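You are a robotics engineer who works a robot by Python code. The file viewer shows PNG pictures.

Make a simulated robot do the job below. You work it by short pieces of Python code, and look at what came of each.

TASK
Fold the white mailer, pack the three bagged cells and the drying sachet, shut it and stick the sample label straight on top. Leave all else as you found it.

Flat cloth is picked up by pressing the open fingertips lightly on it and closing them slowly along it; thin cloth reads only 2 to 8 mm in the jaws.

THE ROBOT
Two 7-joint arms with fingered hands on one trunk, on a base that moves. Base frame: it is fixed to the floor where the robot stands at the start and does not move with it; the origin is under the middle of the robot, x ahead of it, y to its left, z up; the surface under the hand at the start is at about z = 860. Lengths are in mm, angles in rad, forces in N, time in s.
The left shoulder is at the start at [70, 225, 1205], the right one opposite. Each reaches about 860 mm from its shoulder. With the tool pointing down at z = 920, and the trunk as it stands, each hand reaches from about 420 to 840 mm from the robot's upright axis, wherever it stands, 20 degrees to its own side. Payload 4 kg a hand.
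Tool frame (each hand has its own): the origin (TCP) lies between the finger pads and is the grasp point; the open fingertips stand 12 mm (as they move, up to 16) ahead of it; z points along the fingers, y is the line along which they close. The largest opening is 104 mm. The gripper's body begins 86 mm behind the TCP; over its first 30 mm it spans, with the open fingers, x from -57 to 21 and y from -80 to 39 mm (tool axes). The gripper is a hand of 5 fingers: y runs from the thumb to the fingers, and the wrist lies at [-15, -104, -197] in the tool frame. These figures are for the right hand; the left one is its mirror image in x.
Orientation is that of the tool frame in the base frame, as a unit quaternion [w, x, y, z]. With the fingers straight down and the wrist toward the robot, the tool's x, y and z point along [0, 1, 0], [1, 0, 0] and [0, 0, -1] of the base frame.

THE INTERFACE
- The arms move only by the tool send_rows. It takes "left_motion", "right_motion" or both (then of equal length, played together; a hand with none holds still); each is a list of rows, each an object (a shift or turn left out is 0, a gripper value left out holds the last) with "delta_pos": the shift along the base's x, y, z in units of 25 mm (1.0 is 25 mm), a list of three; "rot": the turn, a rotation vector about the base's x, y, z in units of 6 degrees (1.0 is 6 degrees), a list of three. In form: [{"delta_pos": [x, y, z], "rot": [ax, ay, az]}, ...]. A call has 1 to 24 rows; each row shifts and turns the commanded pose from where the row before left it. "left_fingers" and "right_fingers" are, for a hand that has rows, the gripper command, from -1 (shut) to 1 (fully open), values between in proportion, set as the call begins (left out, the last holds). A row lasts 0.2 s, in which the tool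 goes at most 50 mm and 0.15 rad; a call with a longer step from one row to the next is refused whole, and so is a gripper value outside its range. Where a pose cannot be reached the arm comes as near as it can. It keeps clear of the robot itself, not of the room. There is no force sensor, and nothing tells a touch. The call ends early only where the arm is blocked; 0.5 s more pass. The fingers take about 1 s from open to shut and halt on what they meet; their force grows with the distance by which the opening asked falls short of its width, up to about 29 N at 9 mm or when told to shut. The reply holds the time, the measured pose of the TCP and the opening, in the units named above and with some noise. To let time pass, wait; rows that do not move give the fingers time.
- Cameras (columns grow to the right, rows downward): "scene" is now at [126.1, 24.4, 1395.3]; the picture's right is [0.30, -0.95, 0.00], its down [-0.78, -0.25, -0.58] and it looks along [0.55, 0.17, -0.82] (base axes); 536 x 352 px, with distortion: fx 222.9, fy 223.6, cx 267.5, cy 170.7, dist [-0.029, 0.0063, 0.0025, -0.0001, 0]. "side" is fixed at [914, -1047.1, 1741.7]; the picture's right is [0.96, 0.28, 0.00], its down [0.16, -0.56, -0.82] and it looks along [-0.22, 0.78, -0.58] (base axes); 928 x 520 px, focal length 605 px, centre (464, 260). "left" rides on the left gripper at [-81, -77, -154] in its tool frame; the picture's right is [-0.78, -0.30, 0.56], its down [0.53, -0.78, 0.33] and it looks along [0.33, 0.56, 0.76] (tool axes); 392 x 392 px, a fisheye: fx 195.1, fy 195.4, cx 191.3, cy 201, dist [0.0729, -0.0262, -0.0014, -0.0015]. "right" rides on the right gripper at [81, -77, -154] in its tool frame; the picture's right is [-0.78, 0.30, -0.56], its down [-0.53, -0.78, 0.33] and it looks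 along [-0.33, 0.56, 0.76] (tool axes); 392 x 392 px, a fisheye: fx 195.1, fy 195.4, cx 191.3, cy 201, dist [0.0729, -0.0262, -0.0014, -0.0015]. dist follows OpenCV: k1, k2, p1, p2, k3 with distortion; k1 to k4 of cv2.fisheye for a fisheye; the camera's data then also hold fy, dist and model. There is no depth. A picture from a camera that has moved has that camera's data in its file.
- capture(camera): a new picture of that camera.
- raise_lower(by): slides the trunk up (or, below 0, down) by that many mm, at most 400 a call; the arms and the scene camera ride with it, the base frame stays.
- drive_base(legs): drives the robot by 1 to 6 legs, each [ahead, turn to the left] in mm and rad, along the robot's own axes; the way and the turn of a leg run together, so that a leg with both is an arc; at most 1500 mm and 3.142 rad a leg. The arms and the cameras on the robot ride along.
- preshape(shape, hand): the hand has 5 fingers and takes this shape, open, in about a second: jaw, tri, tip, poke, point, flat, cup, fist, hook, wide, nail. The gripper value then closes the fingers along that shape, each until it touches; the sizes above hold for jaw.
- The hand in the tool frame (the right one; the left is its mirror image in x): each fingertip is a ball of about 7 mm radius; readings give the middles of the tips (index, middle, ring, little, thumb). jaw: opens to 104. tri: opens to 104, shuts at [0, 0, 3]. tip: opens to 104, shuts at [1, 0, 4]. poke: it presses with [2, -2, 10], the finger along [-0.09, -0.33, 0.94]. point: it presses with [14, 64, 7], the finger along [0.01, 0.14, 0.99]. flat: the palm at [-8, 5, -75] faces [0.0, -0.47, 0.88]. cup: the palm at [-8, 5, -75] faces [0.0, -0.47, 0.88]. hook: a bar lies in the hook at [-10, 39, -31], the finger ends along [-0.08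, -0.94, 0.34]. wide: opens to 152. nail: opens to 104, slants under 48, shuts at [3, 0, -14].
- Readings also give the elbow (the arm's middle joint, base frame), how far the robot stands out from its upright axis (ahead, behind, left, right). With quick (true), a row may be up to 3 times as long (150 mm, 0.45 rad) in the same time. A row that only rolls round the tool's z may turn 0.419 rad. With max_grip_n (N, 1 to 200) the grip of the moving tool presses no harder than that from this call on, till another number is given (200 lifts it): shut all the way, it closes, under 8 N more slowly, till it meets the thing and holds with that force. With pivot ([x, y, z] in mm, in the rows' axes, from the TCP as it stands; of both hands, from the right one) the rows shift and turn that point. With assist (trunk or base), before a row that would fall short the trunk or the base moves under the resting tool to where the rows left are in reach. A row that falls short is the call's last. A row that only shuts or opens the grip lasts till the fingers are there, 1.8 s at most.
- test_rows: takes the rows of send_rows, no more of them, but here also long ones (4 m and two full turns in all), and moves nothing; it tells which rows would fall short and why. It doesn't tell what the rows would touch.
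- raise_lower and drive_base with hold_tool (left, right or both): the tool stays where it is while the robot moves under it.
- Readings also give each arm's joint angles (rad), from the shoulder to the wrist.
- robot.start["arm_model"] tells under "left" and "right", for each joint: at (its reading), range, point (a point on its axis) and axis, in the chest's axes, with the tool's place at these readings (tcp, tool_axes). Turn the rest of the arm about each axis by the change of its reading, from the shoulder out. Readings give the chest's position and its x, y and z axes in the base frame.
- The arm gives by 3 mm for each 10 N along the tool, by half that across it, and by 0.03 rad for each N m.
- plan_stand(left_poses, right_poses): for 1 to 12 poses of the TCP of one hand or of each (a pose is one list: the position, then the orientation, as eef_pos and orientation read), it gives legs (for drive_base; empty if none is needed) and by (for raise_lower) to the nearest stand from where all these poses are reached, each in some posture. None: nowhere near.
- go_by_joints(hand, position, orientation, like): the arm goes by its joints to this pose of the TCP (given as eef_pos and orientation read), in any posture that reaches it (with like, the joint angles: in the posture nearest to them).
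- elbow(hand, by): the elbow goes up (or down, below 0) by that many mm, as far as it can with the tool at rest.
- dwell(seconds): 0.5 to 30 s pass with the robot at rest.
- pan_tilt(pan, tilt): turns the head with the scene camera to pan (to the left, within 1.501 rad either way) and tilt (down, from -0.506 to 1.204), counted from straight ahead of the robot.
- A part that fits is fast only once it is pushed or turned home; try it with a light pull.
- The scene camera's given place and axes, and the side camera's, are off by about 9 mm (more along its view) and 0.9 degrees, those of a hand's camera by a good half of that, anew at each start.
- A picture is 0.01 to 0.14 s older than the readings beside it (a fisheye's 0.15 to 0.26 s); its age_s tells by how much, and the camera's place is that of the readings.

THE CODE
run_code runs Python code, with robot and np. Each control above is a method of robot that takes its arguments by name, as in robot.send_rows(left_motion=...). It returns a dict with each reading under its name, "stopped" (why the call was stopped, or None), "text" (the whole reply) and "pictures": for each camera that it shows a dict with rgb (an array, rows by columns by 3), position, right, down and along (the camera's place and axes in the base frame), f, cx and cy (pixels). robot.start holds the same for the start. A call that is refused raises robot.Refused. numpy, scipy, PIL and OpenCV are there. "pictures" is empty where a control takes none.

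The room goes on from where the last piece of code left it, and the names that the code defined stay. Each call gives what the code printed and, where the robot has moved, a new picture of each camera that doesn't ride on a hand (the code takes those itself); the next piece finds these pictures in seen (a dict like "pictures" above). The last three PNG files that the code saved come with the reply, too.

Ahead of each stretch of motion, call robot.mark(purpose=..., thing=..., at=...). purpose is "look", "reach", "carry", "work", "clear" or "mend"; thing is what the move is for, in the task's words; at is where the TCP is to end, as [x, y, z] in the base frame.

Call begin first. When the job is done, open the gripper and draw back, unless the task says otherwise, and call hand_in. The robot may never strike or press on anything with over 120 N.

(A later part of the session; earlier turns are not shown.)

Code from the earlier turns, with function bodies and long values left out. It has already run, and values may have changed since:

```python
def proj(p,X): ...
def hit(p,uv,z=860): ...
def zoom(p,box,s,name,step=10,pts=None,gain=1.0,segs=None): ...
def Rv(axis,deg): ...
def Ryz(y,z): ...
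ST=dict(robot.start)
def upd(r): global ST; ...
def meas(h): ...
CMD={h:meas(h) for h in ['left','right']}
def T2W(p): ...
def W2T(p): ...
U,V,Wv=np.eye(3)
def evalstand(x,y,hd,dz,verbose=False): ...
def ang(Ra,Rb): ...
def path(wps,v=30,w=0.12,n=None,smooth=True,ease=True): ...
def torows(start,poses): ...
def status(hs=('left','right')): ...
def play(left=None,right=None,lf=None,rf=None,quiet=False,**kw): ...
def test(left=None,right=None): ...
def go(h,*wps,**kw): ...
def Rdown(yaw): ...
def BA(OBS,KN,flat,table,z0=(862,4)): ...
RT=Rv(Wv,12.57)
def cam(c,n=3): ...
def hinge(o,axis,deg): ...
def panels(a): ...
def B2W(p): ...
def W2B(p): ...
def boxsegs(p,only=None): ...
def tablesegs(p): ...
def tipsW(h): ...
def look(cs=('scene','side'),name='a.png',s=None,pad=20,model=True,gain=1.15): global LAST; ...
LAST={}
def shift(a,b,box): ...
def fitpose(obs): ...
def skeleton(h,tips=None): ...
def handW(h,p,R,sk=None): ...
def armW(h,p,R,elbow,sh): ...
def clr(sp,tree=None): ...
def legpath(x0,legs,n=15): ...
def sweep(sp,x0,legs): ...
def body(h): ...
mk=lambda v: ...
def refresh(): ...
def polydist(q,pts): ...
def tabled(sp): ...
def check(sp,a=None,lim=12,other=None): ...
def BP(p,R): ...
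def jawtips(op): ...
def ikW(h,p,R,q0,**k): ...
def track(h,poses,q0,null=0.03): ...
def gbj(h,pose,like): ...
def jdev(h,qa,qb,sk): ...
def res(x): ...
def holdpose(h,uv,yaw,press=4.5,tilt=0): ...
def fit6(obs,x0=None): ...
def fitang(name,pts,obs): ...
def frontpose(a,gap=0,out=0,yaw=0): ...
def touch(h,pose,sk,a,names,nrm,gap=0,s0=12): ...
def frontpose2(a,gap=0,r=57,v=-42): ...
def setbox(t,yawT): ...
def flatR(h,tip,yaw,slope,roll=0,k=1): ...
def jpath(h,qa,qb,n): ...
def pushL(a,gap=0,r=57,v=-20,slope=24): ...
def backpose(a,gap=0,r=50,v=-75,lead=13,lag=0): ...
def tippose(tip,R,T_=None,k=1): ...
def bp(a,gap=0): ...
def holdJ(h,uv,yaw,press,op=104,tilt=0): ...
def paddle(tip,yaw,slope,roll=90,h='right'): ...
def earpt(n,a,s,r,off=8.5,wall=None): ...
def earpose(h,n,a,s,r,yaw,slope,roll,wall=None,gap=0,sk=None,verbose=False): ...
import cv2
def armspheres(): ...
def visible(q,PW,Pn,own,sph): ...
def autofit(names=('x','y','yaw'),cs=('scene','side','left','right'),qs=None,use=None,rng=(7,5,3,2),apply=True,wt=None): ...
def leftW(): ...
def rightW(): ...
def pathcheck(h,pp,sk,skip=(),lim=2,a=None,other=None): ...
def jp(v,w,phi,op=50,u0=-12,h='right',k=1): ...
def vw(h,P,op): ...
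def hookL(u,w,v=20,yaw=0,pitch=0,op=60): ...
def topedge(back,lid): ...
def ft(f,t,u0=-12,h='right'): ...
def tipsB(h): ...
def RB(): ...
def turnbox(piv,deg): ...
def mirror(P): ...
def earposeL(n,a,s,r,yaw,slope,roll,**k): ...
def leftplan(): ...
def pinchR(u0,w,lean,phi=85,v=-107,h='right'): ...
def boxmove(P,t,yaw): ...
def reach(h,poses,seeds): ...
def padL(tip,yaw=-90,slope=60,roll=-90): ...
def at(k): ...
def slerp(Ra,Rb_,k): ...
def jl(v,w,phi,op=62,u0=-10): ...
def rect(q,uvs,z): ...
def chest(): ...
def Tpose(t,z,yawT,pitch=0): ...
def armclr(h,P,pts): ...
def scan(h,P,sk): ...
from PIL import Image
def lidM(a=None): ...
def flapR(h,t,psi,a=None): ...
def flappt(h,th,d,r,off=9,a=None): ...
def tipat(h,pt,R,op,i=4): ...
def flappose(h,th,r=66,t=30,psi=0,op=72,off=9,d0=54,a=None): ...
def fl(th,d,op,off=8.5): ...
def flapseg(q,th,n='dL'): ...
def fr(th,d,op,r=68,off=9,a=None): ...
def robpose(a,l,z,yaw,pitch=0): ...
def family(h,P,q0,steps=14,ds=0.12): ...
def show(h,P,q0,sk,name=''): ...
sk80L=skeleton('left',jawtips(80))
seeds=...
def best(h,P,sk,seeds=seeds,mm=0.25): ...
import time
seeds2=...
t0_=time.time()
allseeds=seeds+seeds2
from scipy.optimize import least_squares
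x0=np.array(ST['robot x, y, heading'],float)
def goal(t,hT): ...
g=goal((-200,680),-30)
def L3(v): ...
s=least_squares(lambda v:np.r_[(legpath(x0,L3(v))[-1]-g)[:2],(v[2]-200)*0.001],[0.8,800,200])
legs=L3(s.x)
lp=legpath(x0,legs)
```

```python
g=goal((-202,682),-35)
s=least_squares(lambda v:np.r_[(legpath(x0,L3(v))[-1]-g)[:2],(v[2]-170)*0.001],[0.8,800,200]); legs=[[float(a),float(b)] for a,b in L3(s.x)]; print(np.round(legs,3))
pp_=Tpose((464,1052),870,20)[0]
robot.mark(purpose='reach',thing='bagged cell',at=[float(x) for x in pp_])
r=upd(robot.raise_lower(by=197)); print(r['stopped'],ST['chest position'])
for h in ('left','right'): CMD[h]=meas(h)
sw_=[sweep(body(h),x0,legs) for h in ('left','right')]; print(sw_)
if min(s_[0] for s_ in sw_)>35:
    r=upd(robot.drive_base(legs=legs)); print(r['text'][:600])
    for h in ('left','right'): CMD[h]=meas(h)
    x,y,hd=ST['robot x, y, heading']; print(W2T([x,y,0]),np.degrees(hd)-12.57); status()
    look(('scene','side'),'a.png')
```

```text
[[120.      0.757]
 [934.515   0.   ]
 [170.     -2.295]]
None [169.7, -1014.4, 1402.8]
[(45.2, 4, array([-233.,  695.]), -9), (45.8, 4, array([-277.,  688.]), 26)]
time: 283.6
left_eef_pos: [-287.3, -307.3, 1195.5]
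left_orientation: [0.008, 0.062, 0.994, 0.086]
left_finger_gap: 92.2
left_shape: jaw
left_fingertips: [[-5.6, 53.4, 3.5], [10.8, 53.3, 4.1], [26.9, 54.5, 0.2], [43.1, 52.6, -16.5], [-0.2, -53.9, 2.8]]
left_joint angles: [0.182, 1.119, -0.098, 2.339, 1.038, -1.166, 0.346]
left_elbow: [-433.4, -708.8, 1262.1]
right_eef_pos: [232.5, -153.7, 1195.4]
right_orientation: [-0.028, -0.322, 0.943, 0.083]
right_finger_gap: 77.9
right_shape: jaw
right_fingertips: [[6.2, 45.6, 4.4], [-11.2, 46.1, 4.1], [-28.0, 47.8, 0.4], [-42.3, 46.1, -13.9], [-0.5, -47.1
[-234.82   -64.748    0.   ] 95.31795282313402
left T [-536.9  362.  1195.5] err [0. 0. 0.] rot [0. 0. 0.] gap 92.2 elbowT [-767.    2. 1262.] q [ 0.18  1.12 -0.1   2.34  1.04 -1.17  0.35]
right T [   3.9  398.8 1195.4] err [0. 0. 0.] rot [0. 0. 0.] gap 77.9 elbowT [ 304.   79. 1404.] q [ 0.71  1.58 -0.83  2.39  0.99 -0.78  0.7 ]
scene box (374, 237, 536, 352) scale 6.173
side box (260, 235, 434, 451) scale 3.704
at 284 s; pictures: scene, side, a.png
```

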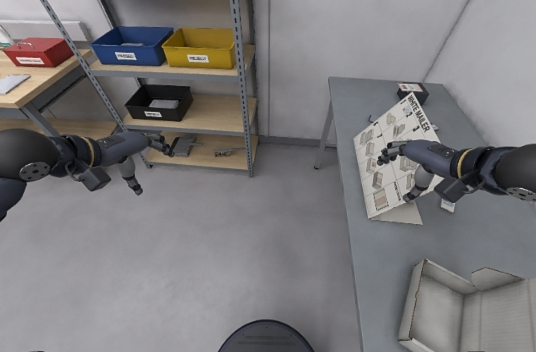

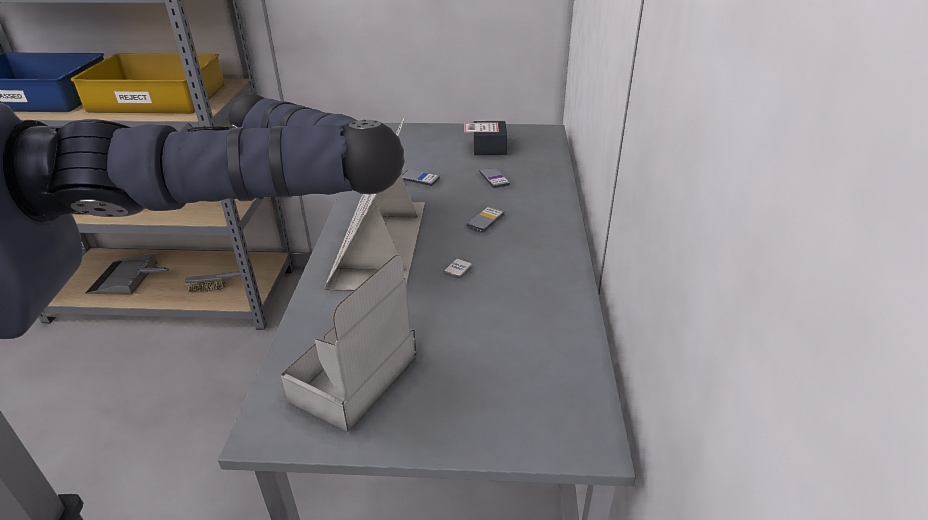

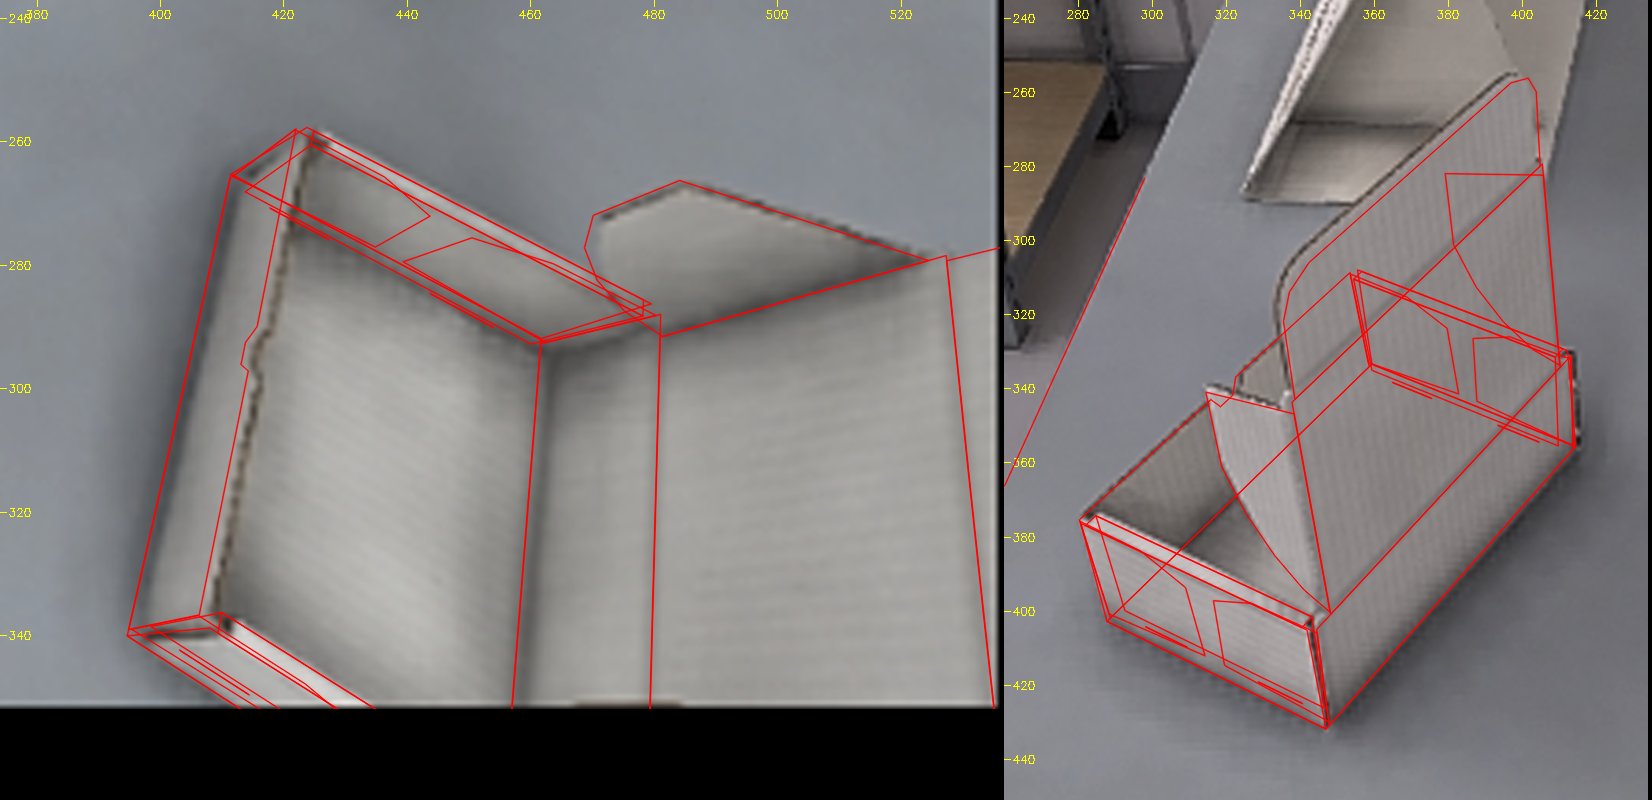

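```python
print(r['stopped']); print(r['text'][600:])
q=cam('side'); zoom(q,(0,300,470,520),3.5,'a.png',step=20,segs=tablesegs(q))
q=cam('scene'); zoom(q,(170,200,470,352),5,'b.png',step=20,segs=tablesegs(q));
```

```text
stopped in leg 2: the robot was blocked (the scanner: something stands in the base's way); the commanded pose is now the measured one
, 2.9]]
right_joint angles: [0.709, 1.576, -0.834, 2.388, 0.99, -0.782, 0.698]
right_elbow: [595.0, -400.6, 1404.3]
trunk travel left (down, up): [-898.0, 42.0]
robot x, y, heading: [100.4, -658.1, 1.883]
stands out: [527.0, 270.0, 602.0, 623.0]
chest position: [98.9, -658.2, 1402.9]
chest axes: [[-0.3103, 0.9506, 0.0], [-0.9506, -0.3103, 0.0], [0.0, 0.0, 1.0]]
head pan, tilt: [0.0, 0.899]
stopped in leg 2: the robot was blocked (the scanner: something stands in the base's way); the commanded pose is now the measured one
at 284 s; pictures: a.png, b.png
```

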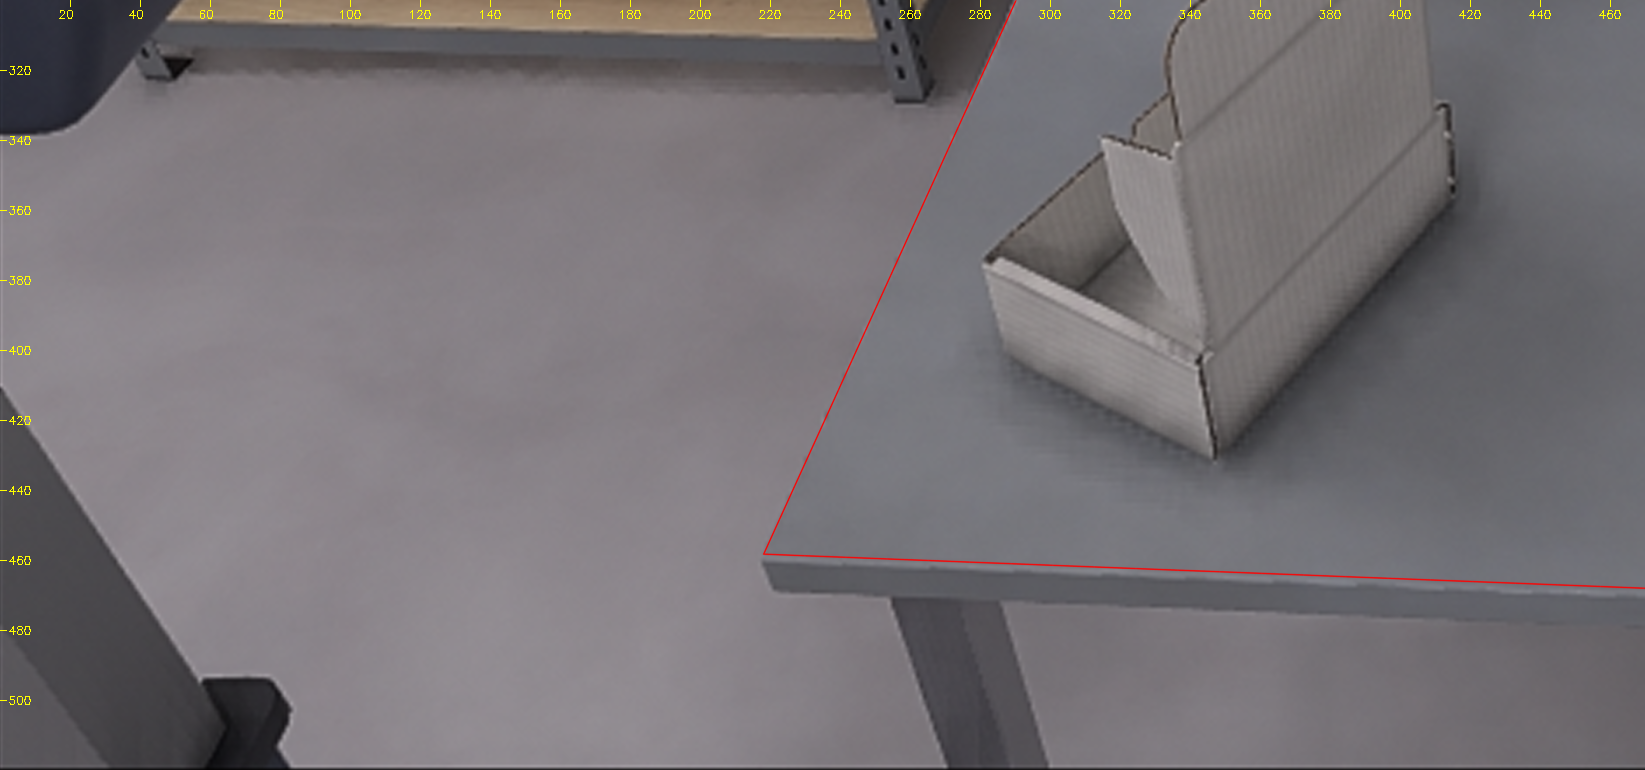

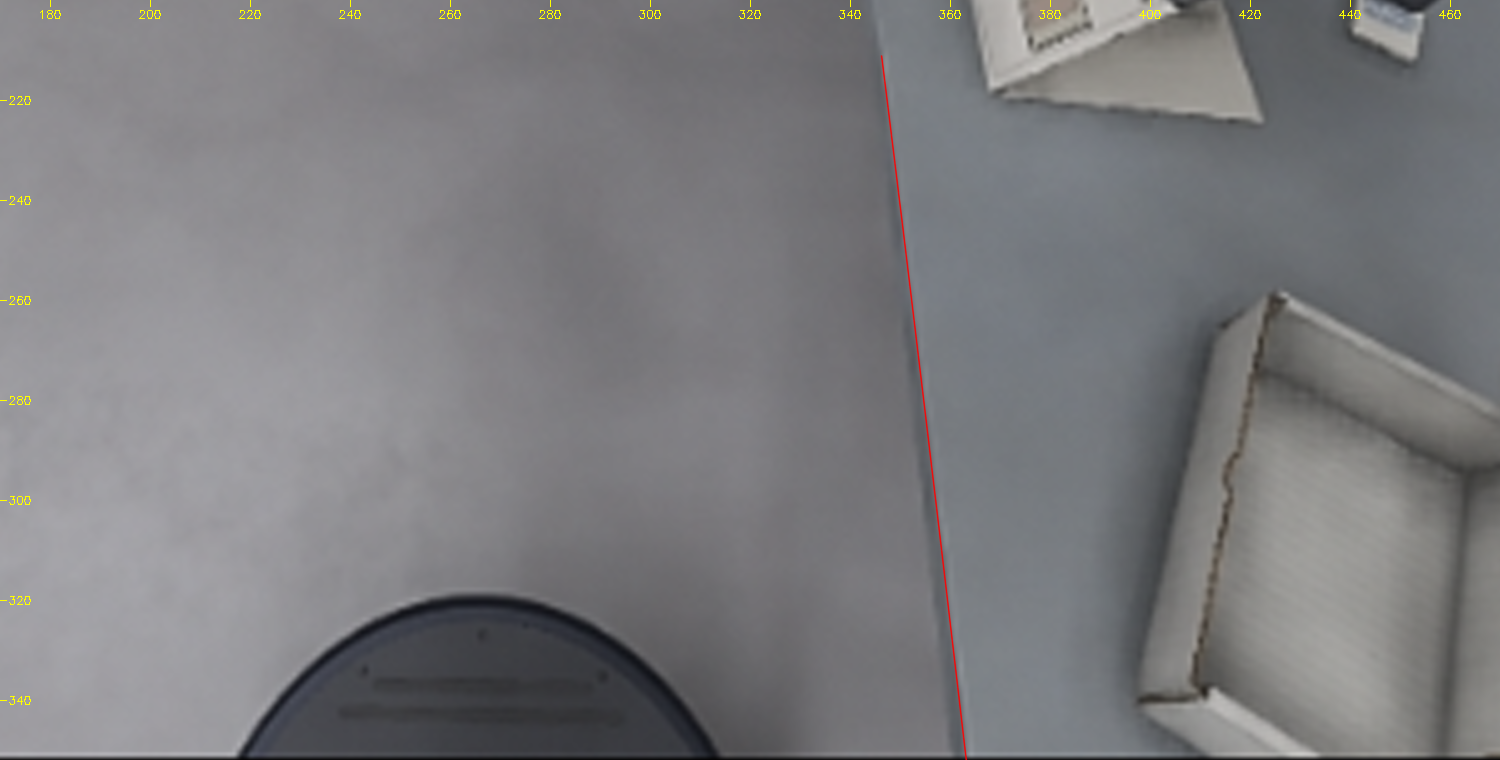

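```python
q=cam('scene')
for nm,uv,z in (('bench corner',(20,107),760),('bench corner',(20,107),900),('shelf foot',(250,176),0),('shelf foot L',(148,168),0)): print(nm,W2T(np.ravel(hit(q,uv,z))).round())
x0=np.array(ST['robot x, y, heading'],float)
def L4(v): return [[0,0.24],[v[0],v[1]],[v[2],g[2]-x0[2]-0.24-v[1]]]
s=least_squares(lambda v:np.r_[(legpath(x0,L4(v))[-1]-g)[:2],(v[2]-190)*0.001],[600,-0.3,200]); legs=[[float(a),float(b)] for a,b in L4(s.x)]; print(np.round(legs,3))
lp=legpath(x0,legs); print(np.array([np.r_[W2T([a,b,0])[:2],np.degrees(c)-12.57] for a,b,c in lp[15::5]]).round().tolist())
sw_=[sweep(body(h),x0,legs) for h in ('left','right')]; print(sw_)
if min(s_[0] for s_ in sw_)>35:
    r=upd(robot.drive_base(legs=legs)); print(r['stopped'])
    for h in ('left','right'): CMD[h]=meas(h)
    x,y,hd=ST['robot x, y, heading']; print(W2T([x,y,0]),np.degrees(hd)-12.57); status()
    look(('scene','side'),'a.png')
```

```text
bench corner [-1980.  1103.   760.]
bench corner [-1684.   928.   900.]
shelf foot [-536. 1277.    0.]
shelf foot L [-1502.  1269.     0.]
[[  0.      0.24 ]
 [688.415  -0.356]
 [190.     -2.159]]
[[-235.0, -65.0, 109.0], [-297.0, 156.0, 102.0], [-332.0, 383.0, 95.0], [-341.0, 612.0, 89.0], [-317.0, 669.0, 47.0], [-262.0, 697.0, 6.0], [-202.0, 682.0, -35.0]]
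[(44.4, 4, array([-237.,  697.]), -10), (49.9, 4, array([-298.,  685.]), 31)]
stopped in leg 1: the robot was blocked (the scanner: something stands in the base's way); the commanded pose is now the measured one
[-234.82   -64.748    0.   ] 95.83361483875174
left T [-539.6  359.8 1195.1] err [0. 0. 0.] rot [0. 0. 0.] gap 92.2 elbowT [-770.   -5. 1262.] q [ 0.18  1.12 -0.1   2.34  1.04 -1.17  0.35]
right T [  -1.2  400.9 1196.6] err [0. 0. 0.] rot [0. 0. 0.] gap 77.9 elbowT [ 303.   85. 1403.] q [ 0.71  1.58 -0.83  2.39  0.99 -0.78  0.7 ]
scene box (375, 238, 536, 352) scale 6.211
side box (260, 235, 434, 451) scale 3.704
at 286 s; pictures: scene, side, a.png
```

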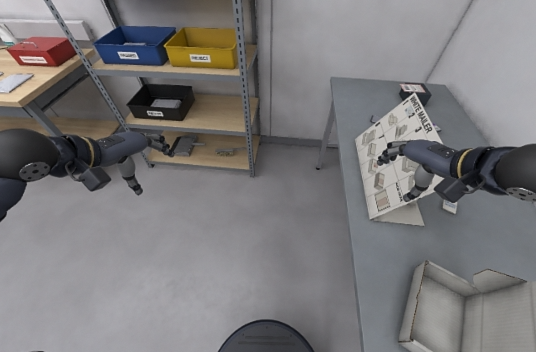

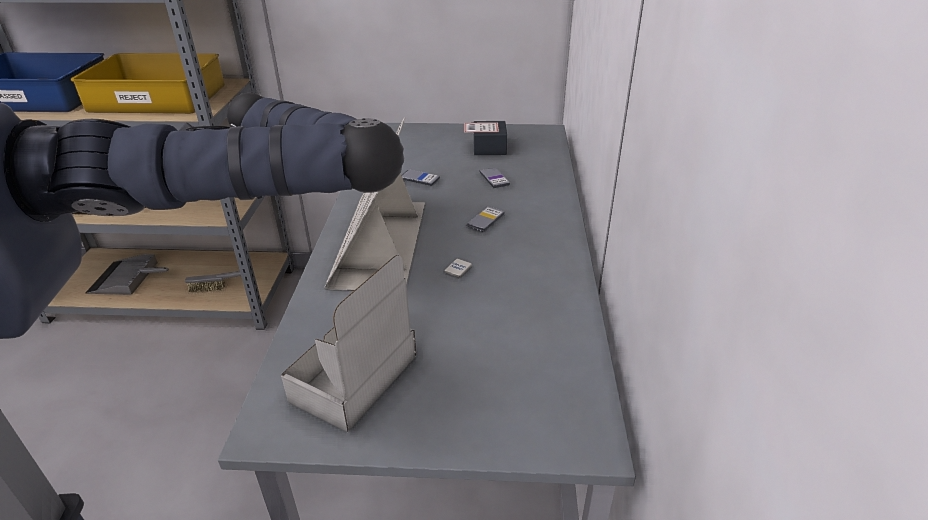

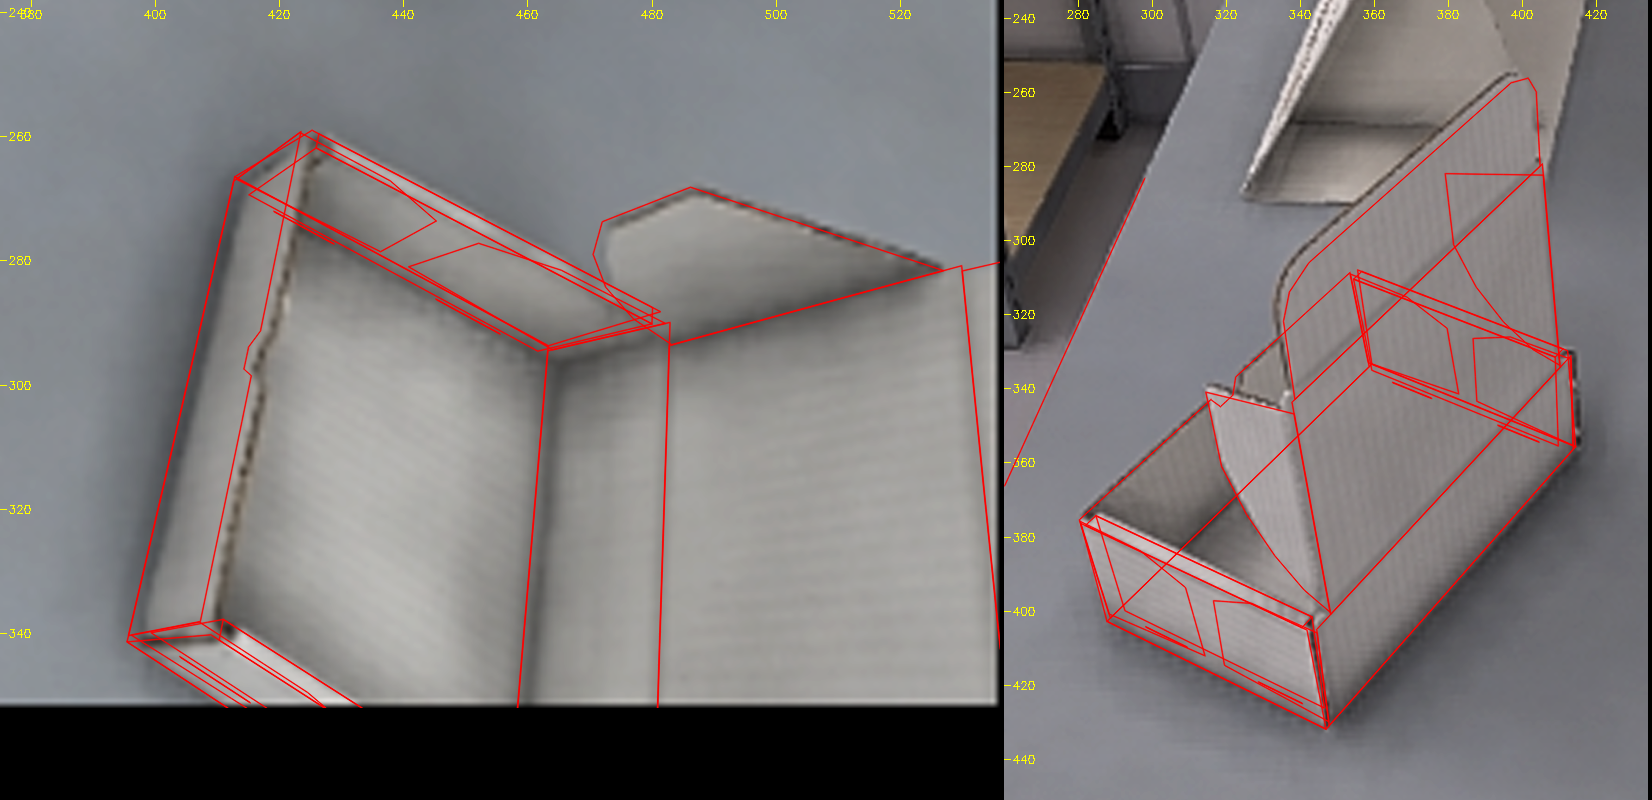

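```python
x0=np.array(ST['robot x, y, heading'],float)
def L5(v): return [[-120,0],[0,0.58],[380,-0.64],[v[0],v[1]],[v[2],g[2]-x0[2]-0.58+0.64-v[1]]]
s=least_squares(lambda v:np.r_[(legpath(x0,L5(v))[-1]-g)[:2],(v[2]-190)*0.001],[400,-0.1,200]); legs=[[float(a),float(b)] for a,b in L5(s.x)]; print(np.round(legs,3))
lp=legpath(x0,legs); lt=np.array([np.r_[W2T([a,b,0])[:2],np.degrees(c)-12.57] for a,b,c in lp]); print(lt[15::5].round().tolist()); print('leg dist',np.linalg.norm(lt[15:,:2]-[60,45],axis=1).min())
sw_=[sweep(body(h),x0,legs) for h in ('left','right')]; print(sw_)
if min(s_[0] for s_ in sw_)>35:
    robot.mark(purpose='mend',thing='way to the bagged cells',at=[float(x) for x in pp_])
    r=upd(robot.drive_base(legs=legs[:1])); print(r['stopped'])
    if not r['stopped']:
        robot.mark(purpose='reach',thing='bagged cell',at=[float(x) for x in pp_])
        r=upd(robot.drive_base(legs=legs[1:])); print(r['stopped'])
    for h in ('left','right'): CMD[h]=meas(h)
    x,y,hd=ST['robot x, y, heading']; print(W2T([x,y,0]),np.degrees(hd)-12.57); status()
    look(('scene','side'),'a.png')
```

```text
[[-120.       0.   ]
 [   0.       0.58 ]
 [ 380.      -0.64 ]
 [ 450.73    -0.129]
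 [ 190.      -2.094]]
[[-223.0, -184.0, 96.0], [-223.0, -184.0, 107.0], [-223.0, -184.0, 118.0], [-223.0, -184.0, 129.0], [-291.0, -78.0, 117.0], [-336.0, 40.0, 105.0], [-355.0, 165.0, 92.0], [-358.0, 315.0, 90.0], [-354.0, 466.0, 87.0], [-345.0, 616.0, 85.0], [-318.0, 672.0, 45.0], [-262.0, 698.0, 5.0], [-202.0, 682.0, -35.0]]
leg dist 363.83300699497534
[(43.8, 4, array([-237.,  697.]), -11), (52.2, 4, array([-298.,  687.]), 29)]
None
None
[-204.319  690.517    0.   ] -33.024593286170386
left T [ 312.6  659.9 1195.4] err [0. 0. 0.] rot [0. 0. 0.] gap 92.2 elbowT [ 173. 1067. 1262.] q [ 0.18  1.12 -0.1   2.34  1.04 -1.16  0.35]
right T [   4.4  213.6 1196.6] err [0. 0. 0.] rot [0. 0. 0.] gap 77.9 elbowT [-436.  177. 1401.] q [ 0.71  1.58 -0.83  2.39  0.99 -0.78  0.7 ]
scene box (265, 104, 377, 233) scale 6.202
side box (260, 235, 434, 451) scale 3.704
at 299 s; pictures: scene, side, a.png
```

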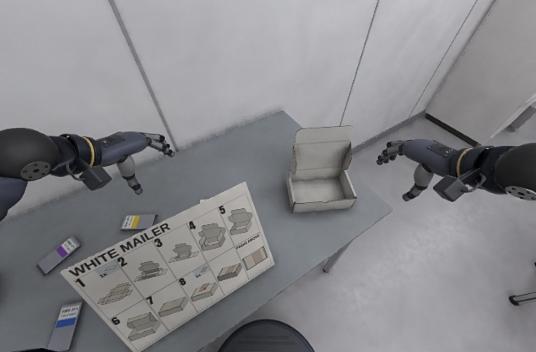

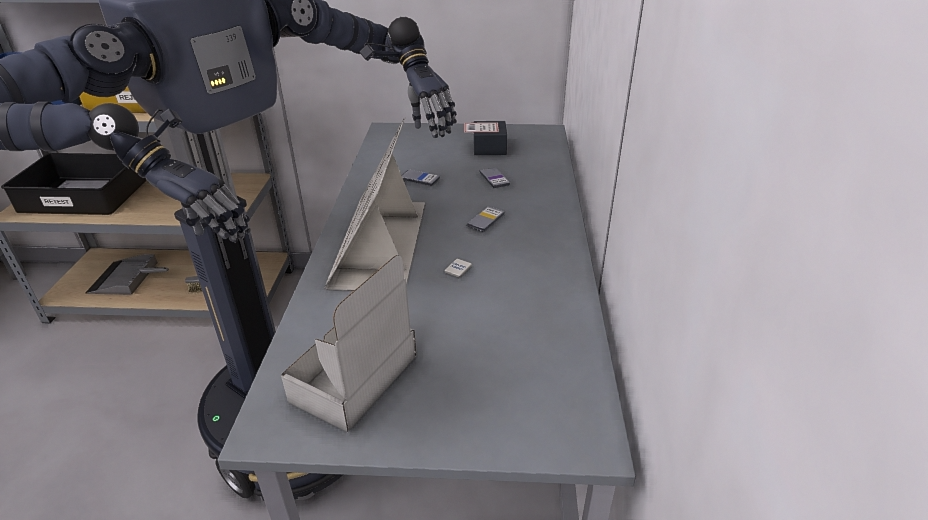

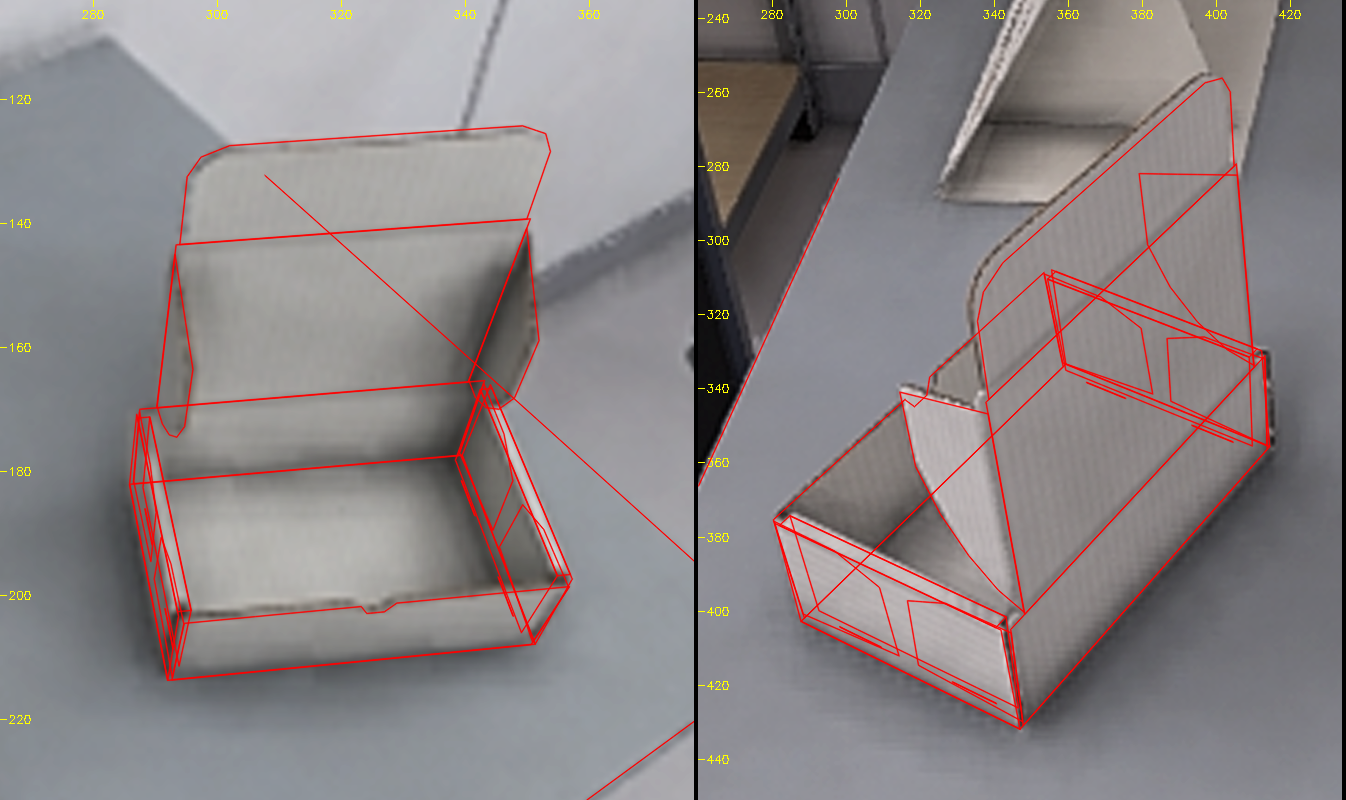

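```python
ITM={'yellow':[443.8,805.2,60.3,108,54,9],'purple':[464.4,1052.3,-67.5,110,54,9],'blue':[232.8,1045.7,-23,109,54,9],'sachet':[382,571.5,62.5,60,43,7]}
def itsegs(q,it):
    t1,t2,a,L,W_,H=it; c=T2W([t1,t2,0]); R=Rv(Wv,a+12.57); out=[]
    k=np.array([[1,1],[1,-1],[-1,-1],[-1,1],[1,1]])*[L/2,W_/2]
    for z in (860,860+H):
        P=np.c_[k,np.zeros(5)]@R.T+[c[0],c[1],z]; P=np.vstack([np.linspace(P[i],P[i+1],6) for i in range(4)]); out.append(proj(q,P))
    return out
def itview(names,cs,file,size=380,model=True):
    rows=[]
    for c in cs:
        q=cam(c); LAST[c]=q; ims=[]
        for n in names:
            sg=itsegs(q,ITM[n]); a=np.vstack(sg); m=(a.min(0)+a.max(0))/2; r=max((a.max(0)-a.min(0)).max()*0.7,14)
            box=(int(m[0]-r),int(m[1]-r),int(m[0]-r)+int(2*r),int(m[1]-r)+int(2*r))
            im=zoom(q,box,size/int(2*r),None,step=10 if r<40 else 20,segs=sg if model else None,gain=1.25); ims.append(cv2.resize(im,(size,size)))
        rows.append(np.hstack(ims))
    Image.fromarray(np.vstack(rows)).save(file)
itview(list(ITM),('scene','side','left'),'a.png')
zoom(LAST['left'],(0,0,392,392),2.5,'b.png',step=20);
```

```text
at 299 s; pictures: a.png, b.png
```

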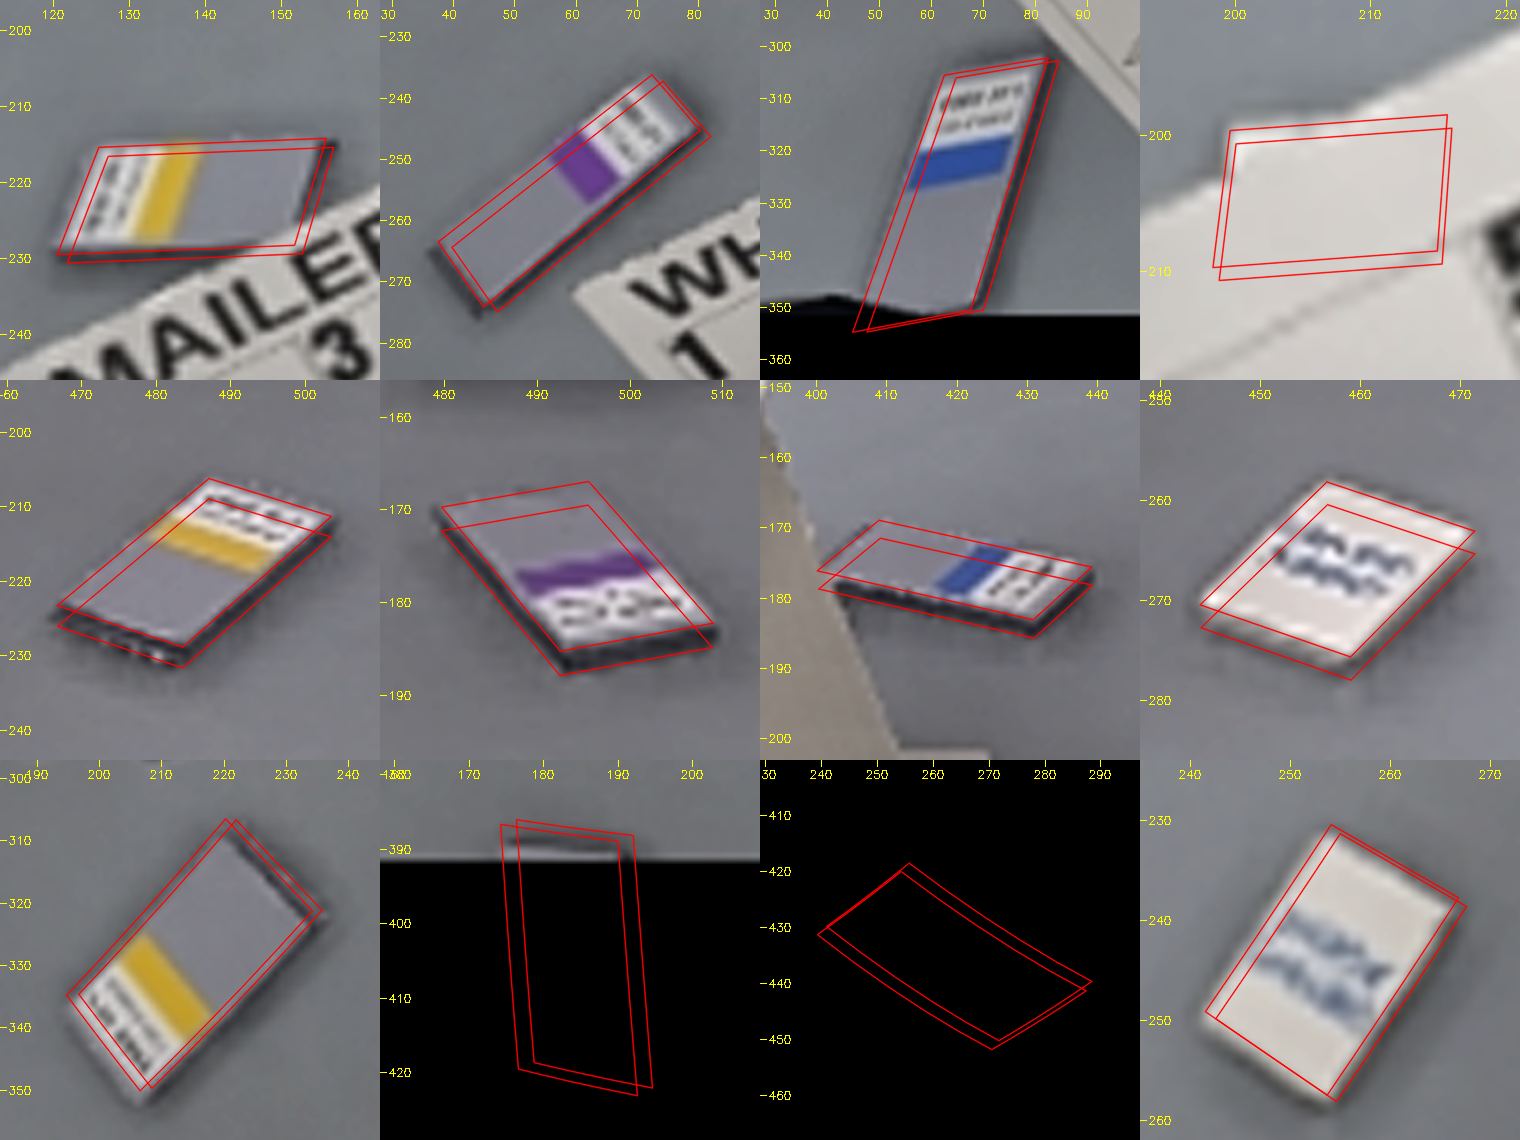

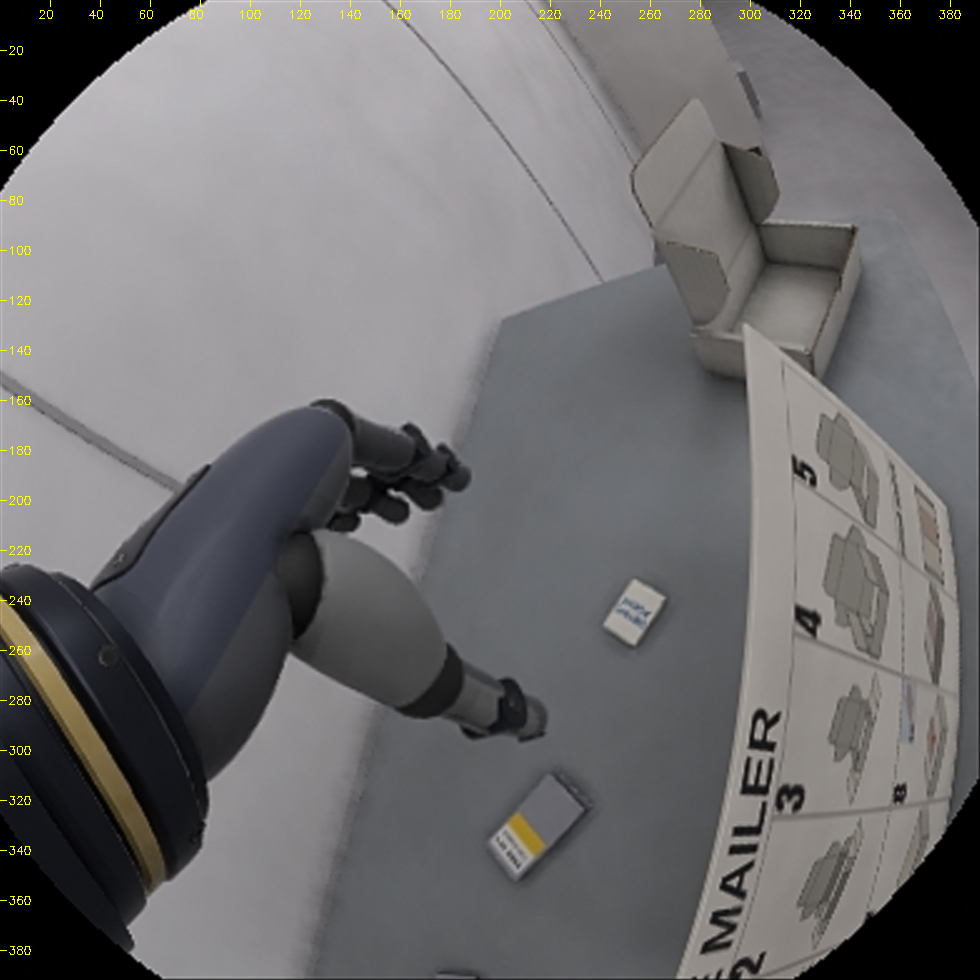

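```python
def simarm(h,pp,q0,sk,null=0.03,verbose=True):
    tr=track(h,pp,q0,null); ac=[armclr(h,P,x[3]) for P,x in zip(pp,tr)]; hc=[clr(handW(h,*P,sk))[0] for P in pp]
    if verbose: print('rows',len(pp),'err',round(max(x[1]+300*x[2] for x in tr),1),'margin',round(min(x[4] for x in tr),2),'armclr',min(ac),'@',int(np.argmin(ac)),'handclr',min(hc),'@',int(np.argmin(hc)),'end q',tr[-1][0].round(2),'elbow',W2T(tr[-1][3][3]).round())
    return tr
def gripP(h,t,yawT,op,press,z0=860,wd=None):
    """jaw straight down, thumb and middle finger level at opening wd, lowest tips 'press' under z0 at opening op"""
    sg=[1,1,1] if h=='right' else [-1,1,1]; tw=jawtips(op if wd is None else wd)*sg; t_=jawtips(op)*sg
    R=Rv(Wv,yawT+12.57)@Ryz(U,-Wv); f=(tw[0]+tw[1])/2; a=np.degrees(np.arctan2(f[2]-tw[4][2]-0.5,f[1]-tw[4][1])); R=R@Rv(U,-a+1e-9)
    p=T2W([t[0],t[1],0]); p[2]=z0+7-(t_@R.T)[:,2].min()-press
    p[:2]-=(R@np.array([-4*sg[0],0,0]))[:2]
    return p,R
sk76L=skeleton('left',jawtips(76))
G=gripP('left',ITM['purple'][:2],22.5,76,3,wd=54); print(W2T(G[0]))
pre=(G[0]+[0,0,55],G[1])
qL=np.array(ST['left_joint angles'])
w1=(T2W([400,850,0])+[0,0,1170-T2W([0,0,0])[2]],slerp(CMD['left'][1],G[1],0.5)); w2=(G[0]+[0,0,170]+RT@[-8,-40,0],slerp(CMD['left'][1],G[1],0.92))
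ppA=path([CMD['left'],w1,w2,pre],v=45,w=0.13)
tr=simarm('left',ppA+path([pre,G],n=3),qL,sk76L); r=test(left=ppA+[G])
```

```text
[ 465.931 1048.604  870.3  ]
rows 18 err 0.0 margin 0.18 armclr 84.7 @ 17 handclr 85.0 @ 0 end q [-0.19  0.68  0.34  1.23  0.31 -0.78  0.69] elbow [  63. 1034. 1152.]
every row is in reach
left fingertips at the last pose, as now bent (base frame): [[589.0, 606.0, 867.0], [579.0, 620.0, 867.0], [570.0, 633.0, 871.0], [560.0, 646.0, 888.0], [498.0, 549.0, 866.0]]
at 299 s; pictures: scene, side
```

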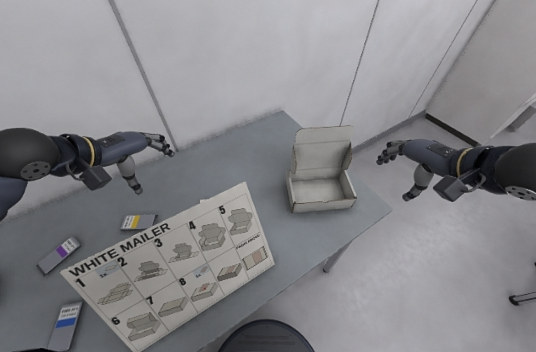

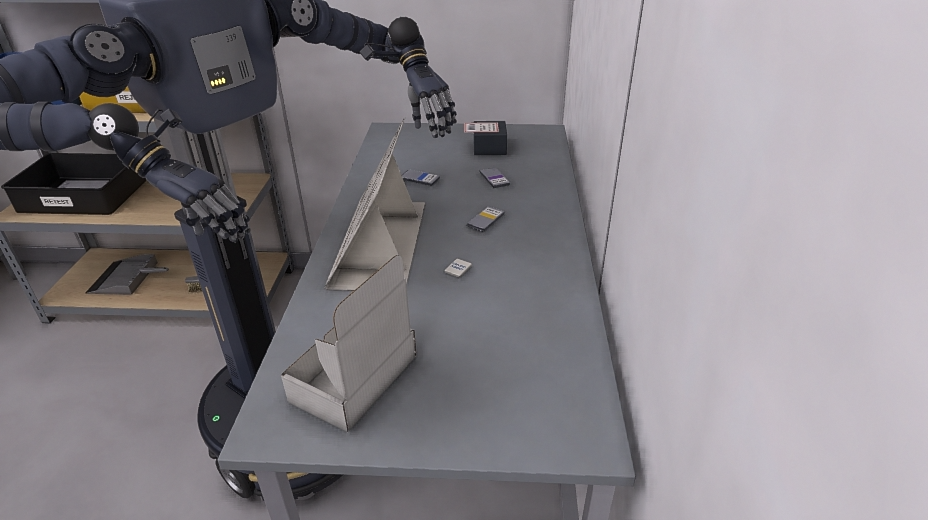

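```python
hov=(G[0]+[0,0,130],G[1])
f=family('left',hov,tr[-1][0],steps=22,ds=0.1)
for q,pts,m in f[::2]:
    jp_=jpath('left',qL,q,12); hc=min(clr(handW('left',*P,sk76L))[0] for P in jp_); dev=max(np.linalg.norm(np.cross(P[0]-CMD['left'][0],(hov[0]-CMD['left'][0])/np.linalg.norm(hov[0]-CMD['left'][0]))) for P in jp_)
    print(q.round(2),W2T(pts[3]).round(),round(m,2),'handclr',hc,'dev',round(dev),'minz',round(min(P[0][2] for P in jp_)))
```

```text
[-0.72  1.21  0.38  1.59  0.62 -0.86  1.2 ] [  94. 1132. 1309.] 0.44 handclr 86.5 dev 59 minz 1000
[-0.63  1.14  0.39  1.59  0.6  -0.91  1.1 ] [  83. 1128. 1285.] 0.52 handclr 88.4 dev 63 minz 1000
[-0.56  1.05  0.41  1.59  0.57 -0.96  1.01] [  74. 1120. 1261.] 0.59 handclr 90.4 dev 68 minz 1000
[-1.03  1.4   0.47  1.59  0.65 -0.73  1.44] [ 123. 1131. 1363.] 0.12 handclr 83.0 dev 49 minz 1000
[-0.36  0.81  0.53  1.59  0.46 -1.11  0.72] [  56. 1079. 1191.] 0.8 handclr 97.9 dev 89 minz 1000
[-0.29  0.74  0.58  1.59  0.41 -1.15  0.62] [  54. 1061. 1171.] 0.86 handclr 100.8 dev 99 minz 1000
[-0.16  0.59  0.68  1.59  0.31 -1.21  0.43] [  56. 1017. 1137.] 0.8 handclr 107.1 dev 122 minz 1000
[-0.02  0.46  0.8   1.59  0.2  -1.26  0.24] [  67.  968. 1113.] 0.75 handclr 114.5 dev 151 minz 1000
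[ 0.13  0.35  0.92  1.59  0.08 -1.28  0.04] [  84.  918. 1102.] 0.72 handclr 122.8 dev 186 minz 1000
[ 0.28  0.25  1.06  1.59 -0.04 -1.29 -0.15] [ 107.  870. 1103.] 0.65 handclr 132.2 dev 226 minz 1000
[ 0.44  0.18  1.21  1.59 -0.15 -1.27 -0.34] [ 134.  825. 1115.] 0.58 handclr 142.6 dev 269 minz 1000
[ 0.61  0.13  1.36  1.59 -0.26 -1.23 -0.53] [ 164.  789. 1139.] 0.53 handclr 153.7 dev 317 minz 1000
[ 0.78  0.11  1.52  1.59 -0.36 -1.18 -0.71] [ 194.  761. 1172.] 0.51 handclr 156.8 dev 366 minz 1000
[ 0.95  0.11  1.68  1.59 -0.46 -1.11 -0.9 ] [ 224.  743. 1212.] 0.51 handclr 156.8 dev 418 minz 1000
[ 1.12  0.14  1.84  1.59 -0.53 -1.02 -1.08] [ 251.  738. 1257.] 0.54 handclr 156.8 dev 469 minz 1000
[ 1.28  0.2   1.99  1.59 -0.6  -0.92 -1.27] [ 273.  744. 1305.] 0.58 handclr 156.8 dev 520 minz 1000
at 299 s; pictures: none, as the robot has not moved
```

```python
f=family('left',hov,[1.3,1.1,-1.5,1.5,1.0,-0.8,0.5],steps=22,ds=0.1)
for q,pts,m in f[::2]:
    jp_=jpath('left',qL,q,12); hc=min(clr(handW('left',*P,sk76L))[0] for P in jp_); dev=max(np.linalg.norm(np.cross(P[0]-CMD['left'][0],(hov[0]-CMD['left'][0])/np.linalg.norm(hov[0]-CMD['left'][0]))) for P in jp_)
    print(q.round(2),W2T(pts[3]).round(),round(m,2),'handclr',hc,'dev',round(dev),'minz',round(min(P[0][2] for P in jp_)),'maxt1',round(max(W2T(P[0])[0] for P in jp_)))
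x,y,hd=ST['robot x, y, heading']; tS=W2T([x,y,0])[:2]
for hT in (-65,-80):
    STAND=(tS[0],tS[1],hT,1400); Pb_=BP([0,10,10],Rv(Wv,-5)@Ryz(U,-Wv))
    f=family('left',Pb_,[1.3,0.6,-1.5,1.3,1.2,-0.9,0],steps=22,ds=0.1); print(hT)
    for q,pts,m in f[::3]: print('  ',q.round(2),W2T(pts[3]).round(),round(m,2),armclr('left',Pb_,pts))
STAND=None
```

```text
[ 1.88  1.69 -2.5   1.59  0.65 -0.69  1.52] [ 134. 1127. 1380.] 0.06 handclr 82.0 dev 86 minz 1000 maxt1 486
[ 1.63  1.66 -2.3   1.59  0.65 -0.67  1.57] [ 140. 1124. 1389.] 0.26 handclr 80.8 dev 86 minz 1000 maxt1 481
[ 1.4   1.65 -2.09  1.59  0.65 -0.65  1.6 ] [ 144. 1122. 1395.] 0.47 handclr 80.0 dev 87 minz 1000 maxt1 476
[ 1.16  1.64 -1.88  1.59  0.65 -0.64  1.63] [ 148. 1120. 1399.] 0.69 handclr 79.5 dev 87 minz 1000 maxt1 472
[ 0.93  1.64 -1.66  1.59  0.64 -0.63  1.65] [ 150. 1118. 1402.] 0.91 handclr 79.1 dev 87 minz 1000 maxt1 469
[ 0.7   1.64 -1.44  1.59  0.64 -0.62  1.67] [ 153. 1116. 1406.] 0.92 handclr 78.9 dev 86 minz 1000 maxt1 466
[ 0.46  1.64 -1.23  1.59  0.64 -0.61  1.7 ] [ 156. 1114. 1410.] 0.92 handclr 78.8 dev 85 minz 1000 maxt1 466
[ 0.23  1.65 -1.01  1.59  0.63 -0.6   1.72] [ 159. 1112. 1414.] 0.92 handclr 78.8 dev 82 minz 998 maxt1 466
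[-0.01  1.66 -0.8   1.59  0.63 -0.58  1.76] [ 164. 1109. 1419.] 0.9 handclr 78.8 dev 78 minz 997 maxt1 466
[-0.25  1.69 -0.61  1.59  0.61 -0.56  1.83] [ 171. 1103. 1427.] 0.87 handclr 78.4 dev 74 minz 996 maxt1 466
[-0.48  1.76 -0.45  1.59  0.58 -0.52  1.95] [ 183. 1091. 1441.] 0.67 handclr 77.8 dev 70 minz 996 maxt1 466
[-0.95  2.12 -0.43  1.59  0.09 -0.36  2.91] [ 249. 1000. 1485.] 0.1 handclr 77.6 dev 60 minz 1000 maxt1 466
[-0.58  1.8  -0.4   1.59  0.54 -0.49  2.04] [ 192. 1082. 1449.] 0.57 handclr 77.5 dev 68 minz 996 maxt1 466
[-0.83  2.   -0.39  1.59  0.31 -0.39  2.52] [ 228. 1035. 1476.] 0.32 handclr 77.0 dev 63 minz 997 maxt1 466
[-0.79  1.95 -0.38  1.59  0.38 -0.41  2.4 ] [ 220. 1047. 1472.] 0.37 handclr 77.0 dev 64 minz 996 maxt1 466
-65
   [ 1.37  0.11 -2.54  1.1   0.96 -0.82  2.25] [ 188.  444. 1319.] 0.03 102.0
   [ 1.25  0.24 -2.21  1.1   0.76 -0.97  2.09] [ 215.  474. 1286.] 0.35 69.4
   [ 1.09  0.32 -1.87  1.1   0.56 -1.08  1.92] [ 225.  505. 1246.] 0.69 32.8
   [ 0.91  0.34 -1.53  1.1   0.36 -1.16  1.74] [ 218.  533. 1206.] 0.74 2.1
   [ 0.74  0.31 -1.18  1.1   0.15 -1.2   1.56] [ 196.  557. 1168.] 0.71 -7.6
   [ 0.58  0.21 -0.85  1.1  -0.07 -1.21  1.36] [ 160.  573. 1136.] 0.62 3.9
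   [ 0.47  0.08 -0.53  1.1  -0.3  -1.18  1.16] [ 112.  579. 1114.] 0.48 29.9
   [ 0.4  -0.1  -0.21  1.1  -0.52 -1.1   0.96] [  59.  574. 1106.] 0.31 57.8
   [ 0.39 -0.28  0.1   1.1  -0.74 -0.98  0.78] [   7.  557. 1114.] 0.12 88.3
-80
   [ 1.41  0.48 -2.53  1.38  0.77 -0.91  2.46] [ 219.  398. 1335.] 0.04 122.1
   [ 1.24  0.62 -2.19  1.38  0.64 -1.04  2.27] [ 249.  435. 1300.] 0.37 88.7
   [ 1.04  0.69 -1.84  1.38  0.5  -1.15  2.1 ] [ 262.  471. 1262.] 0.72 53.3
   [ 0.82  0.71 -1.49  1.38  0.36 -1.22  1.92] [ 260.  504. 1223.] 0.79 16.3
   [ 0.61  0.66 -1.13  1.38  0.21 -1.27  1.74] [ 244.  533. 1183.] 0.73 -18.6
   [ 0.43  0.56 -0.79  1.38  0.04 -1.3   1.54] [ 213.  559. 1145.] 0.71 -34.5
   [ 0.29  0.4  -0.48  1.38 -0.14 -1.29  1.32] [ 166.  577. 1111.] 0.72 -13.0
   [ 0.22  0.19 -0.18  1.38 -0.33 -1.23  1.08] [ 104.  582. 1088.] 0.6 26.3
   [ 0.21 -0.03  0.11  1.38 -0.52 -1.13  0.85] [  38.  571. 1082.] 0.37 62.6
   [ 0.27 -0.24  0.4   1.38 -0.69 -1.    0.63] [ -23.  546. 1095.] 0.16 99.4
at 299 s; pictures: none, as the robot has not moved
```

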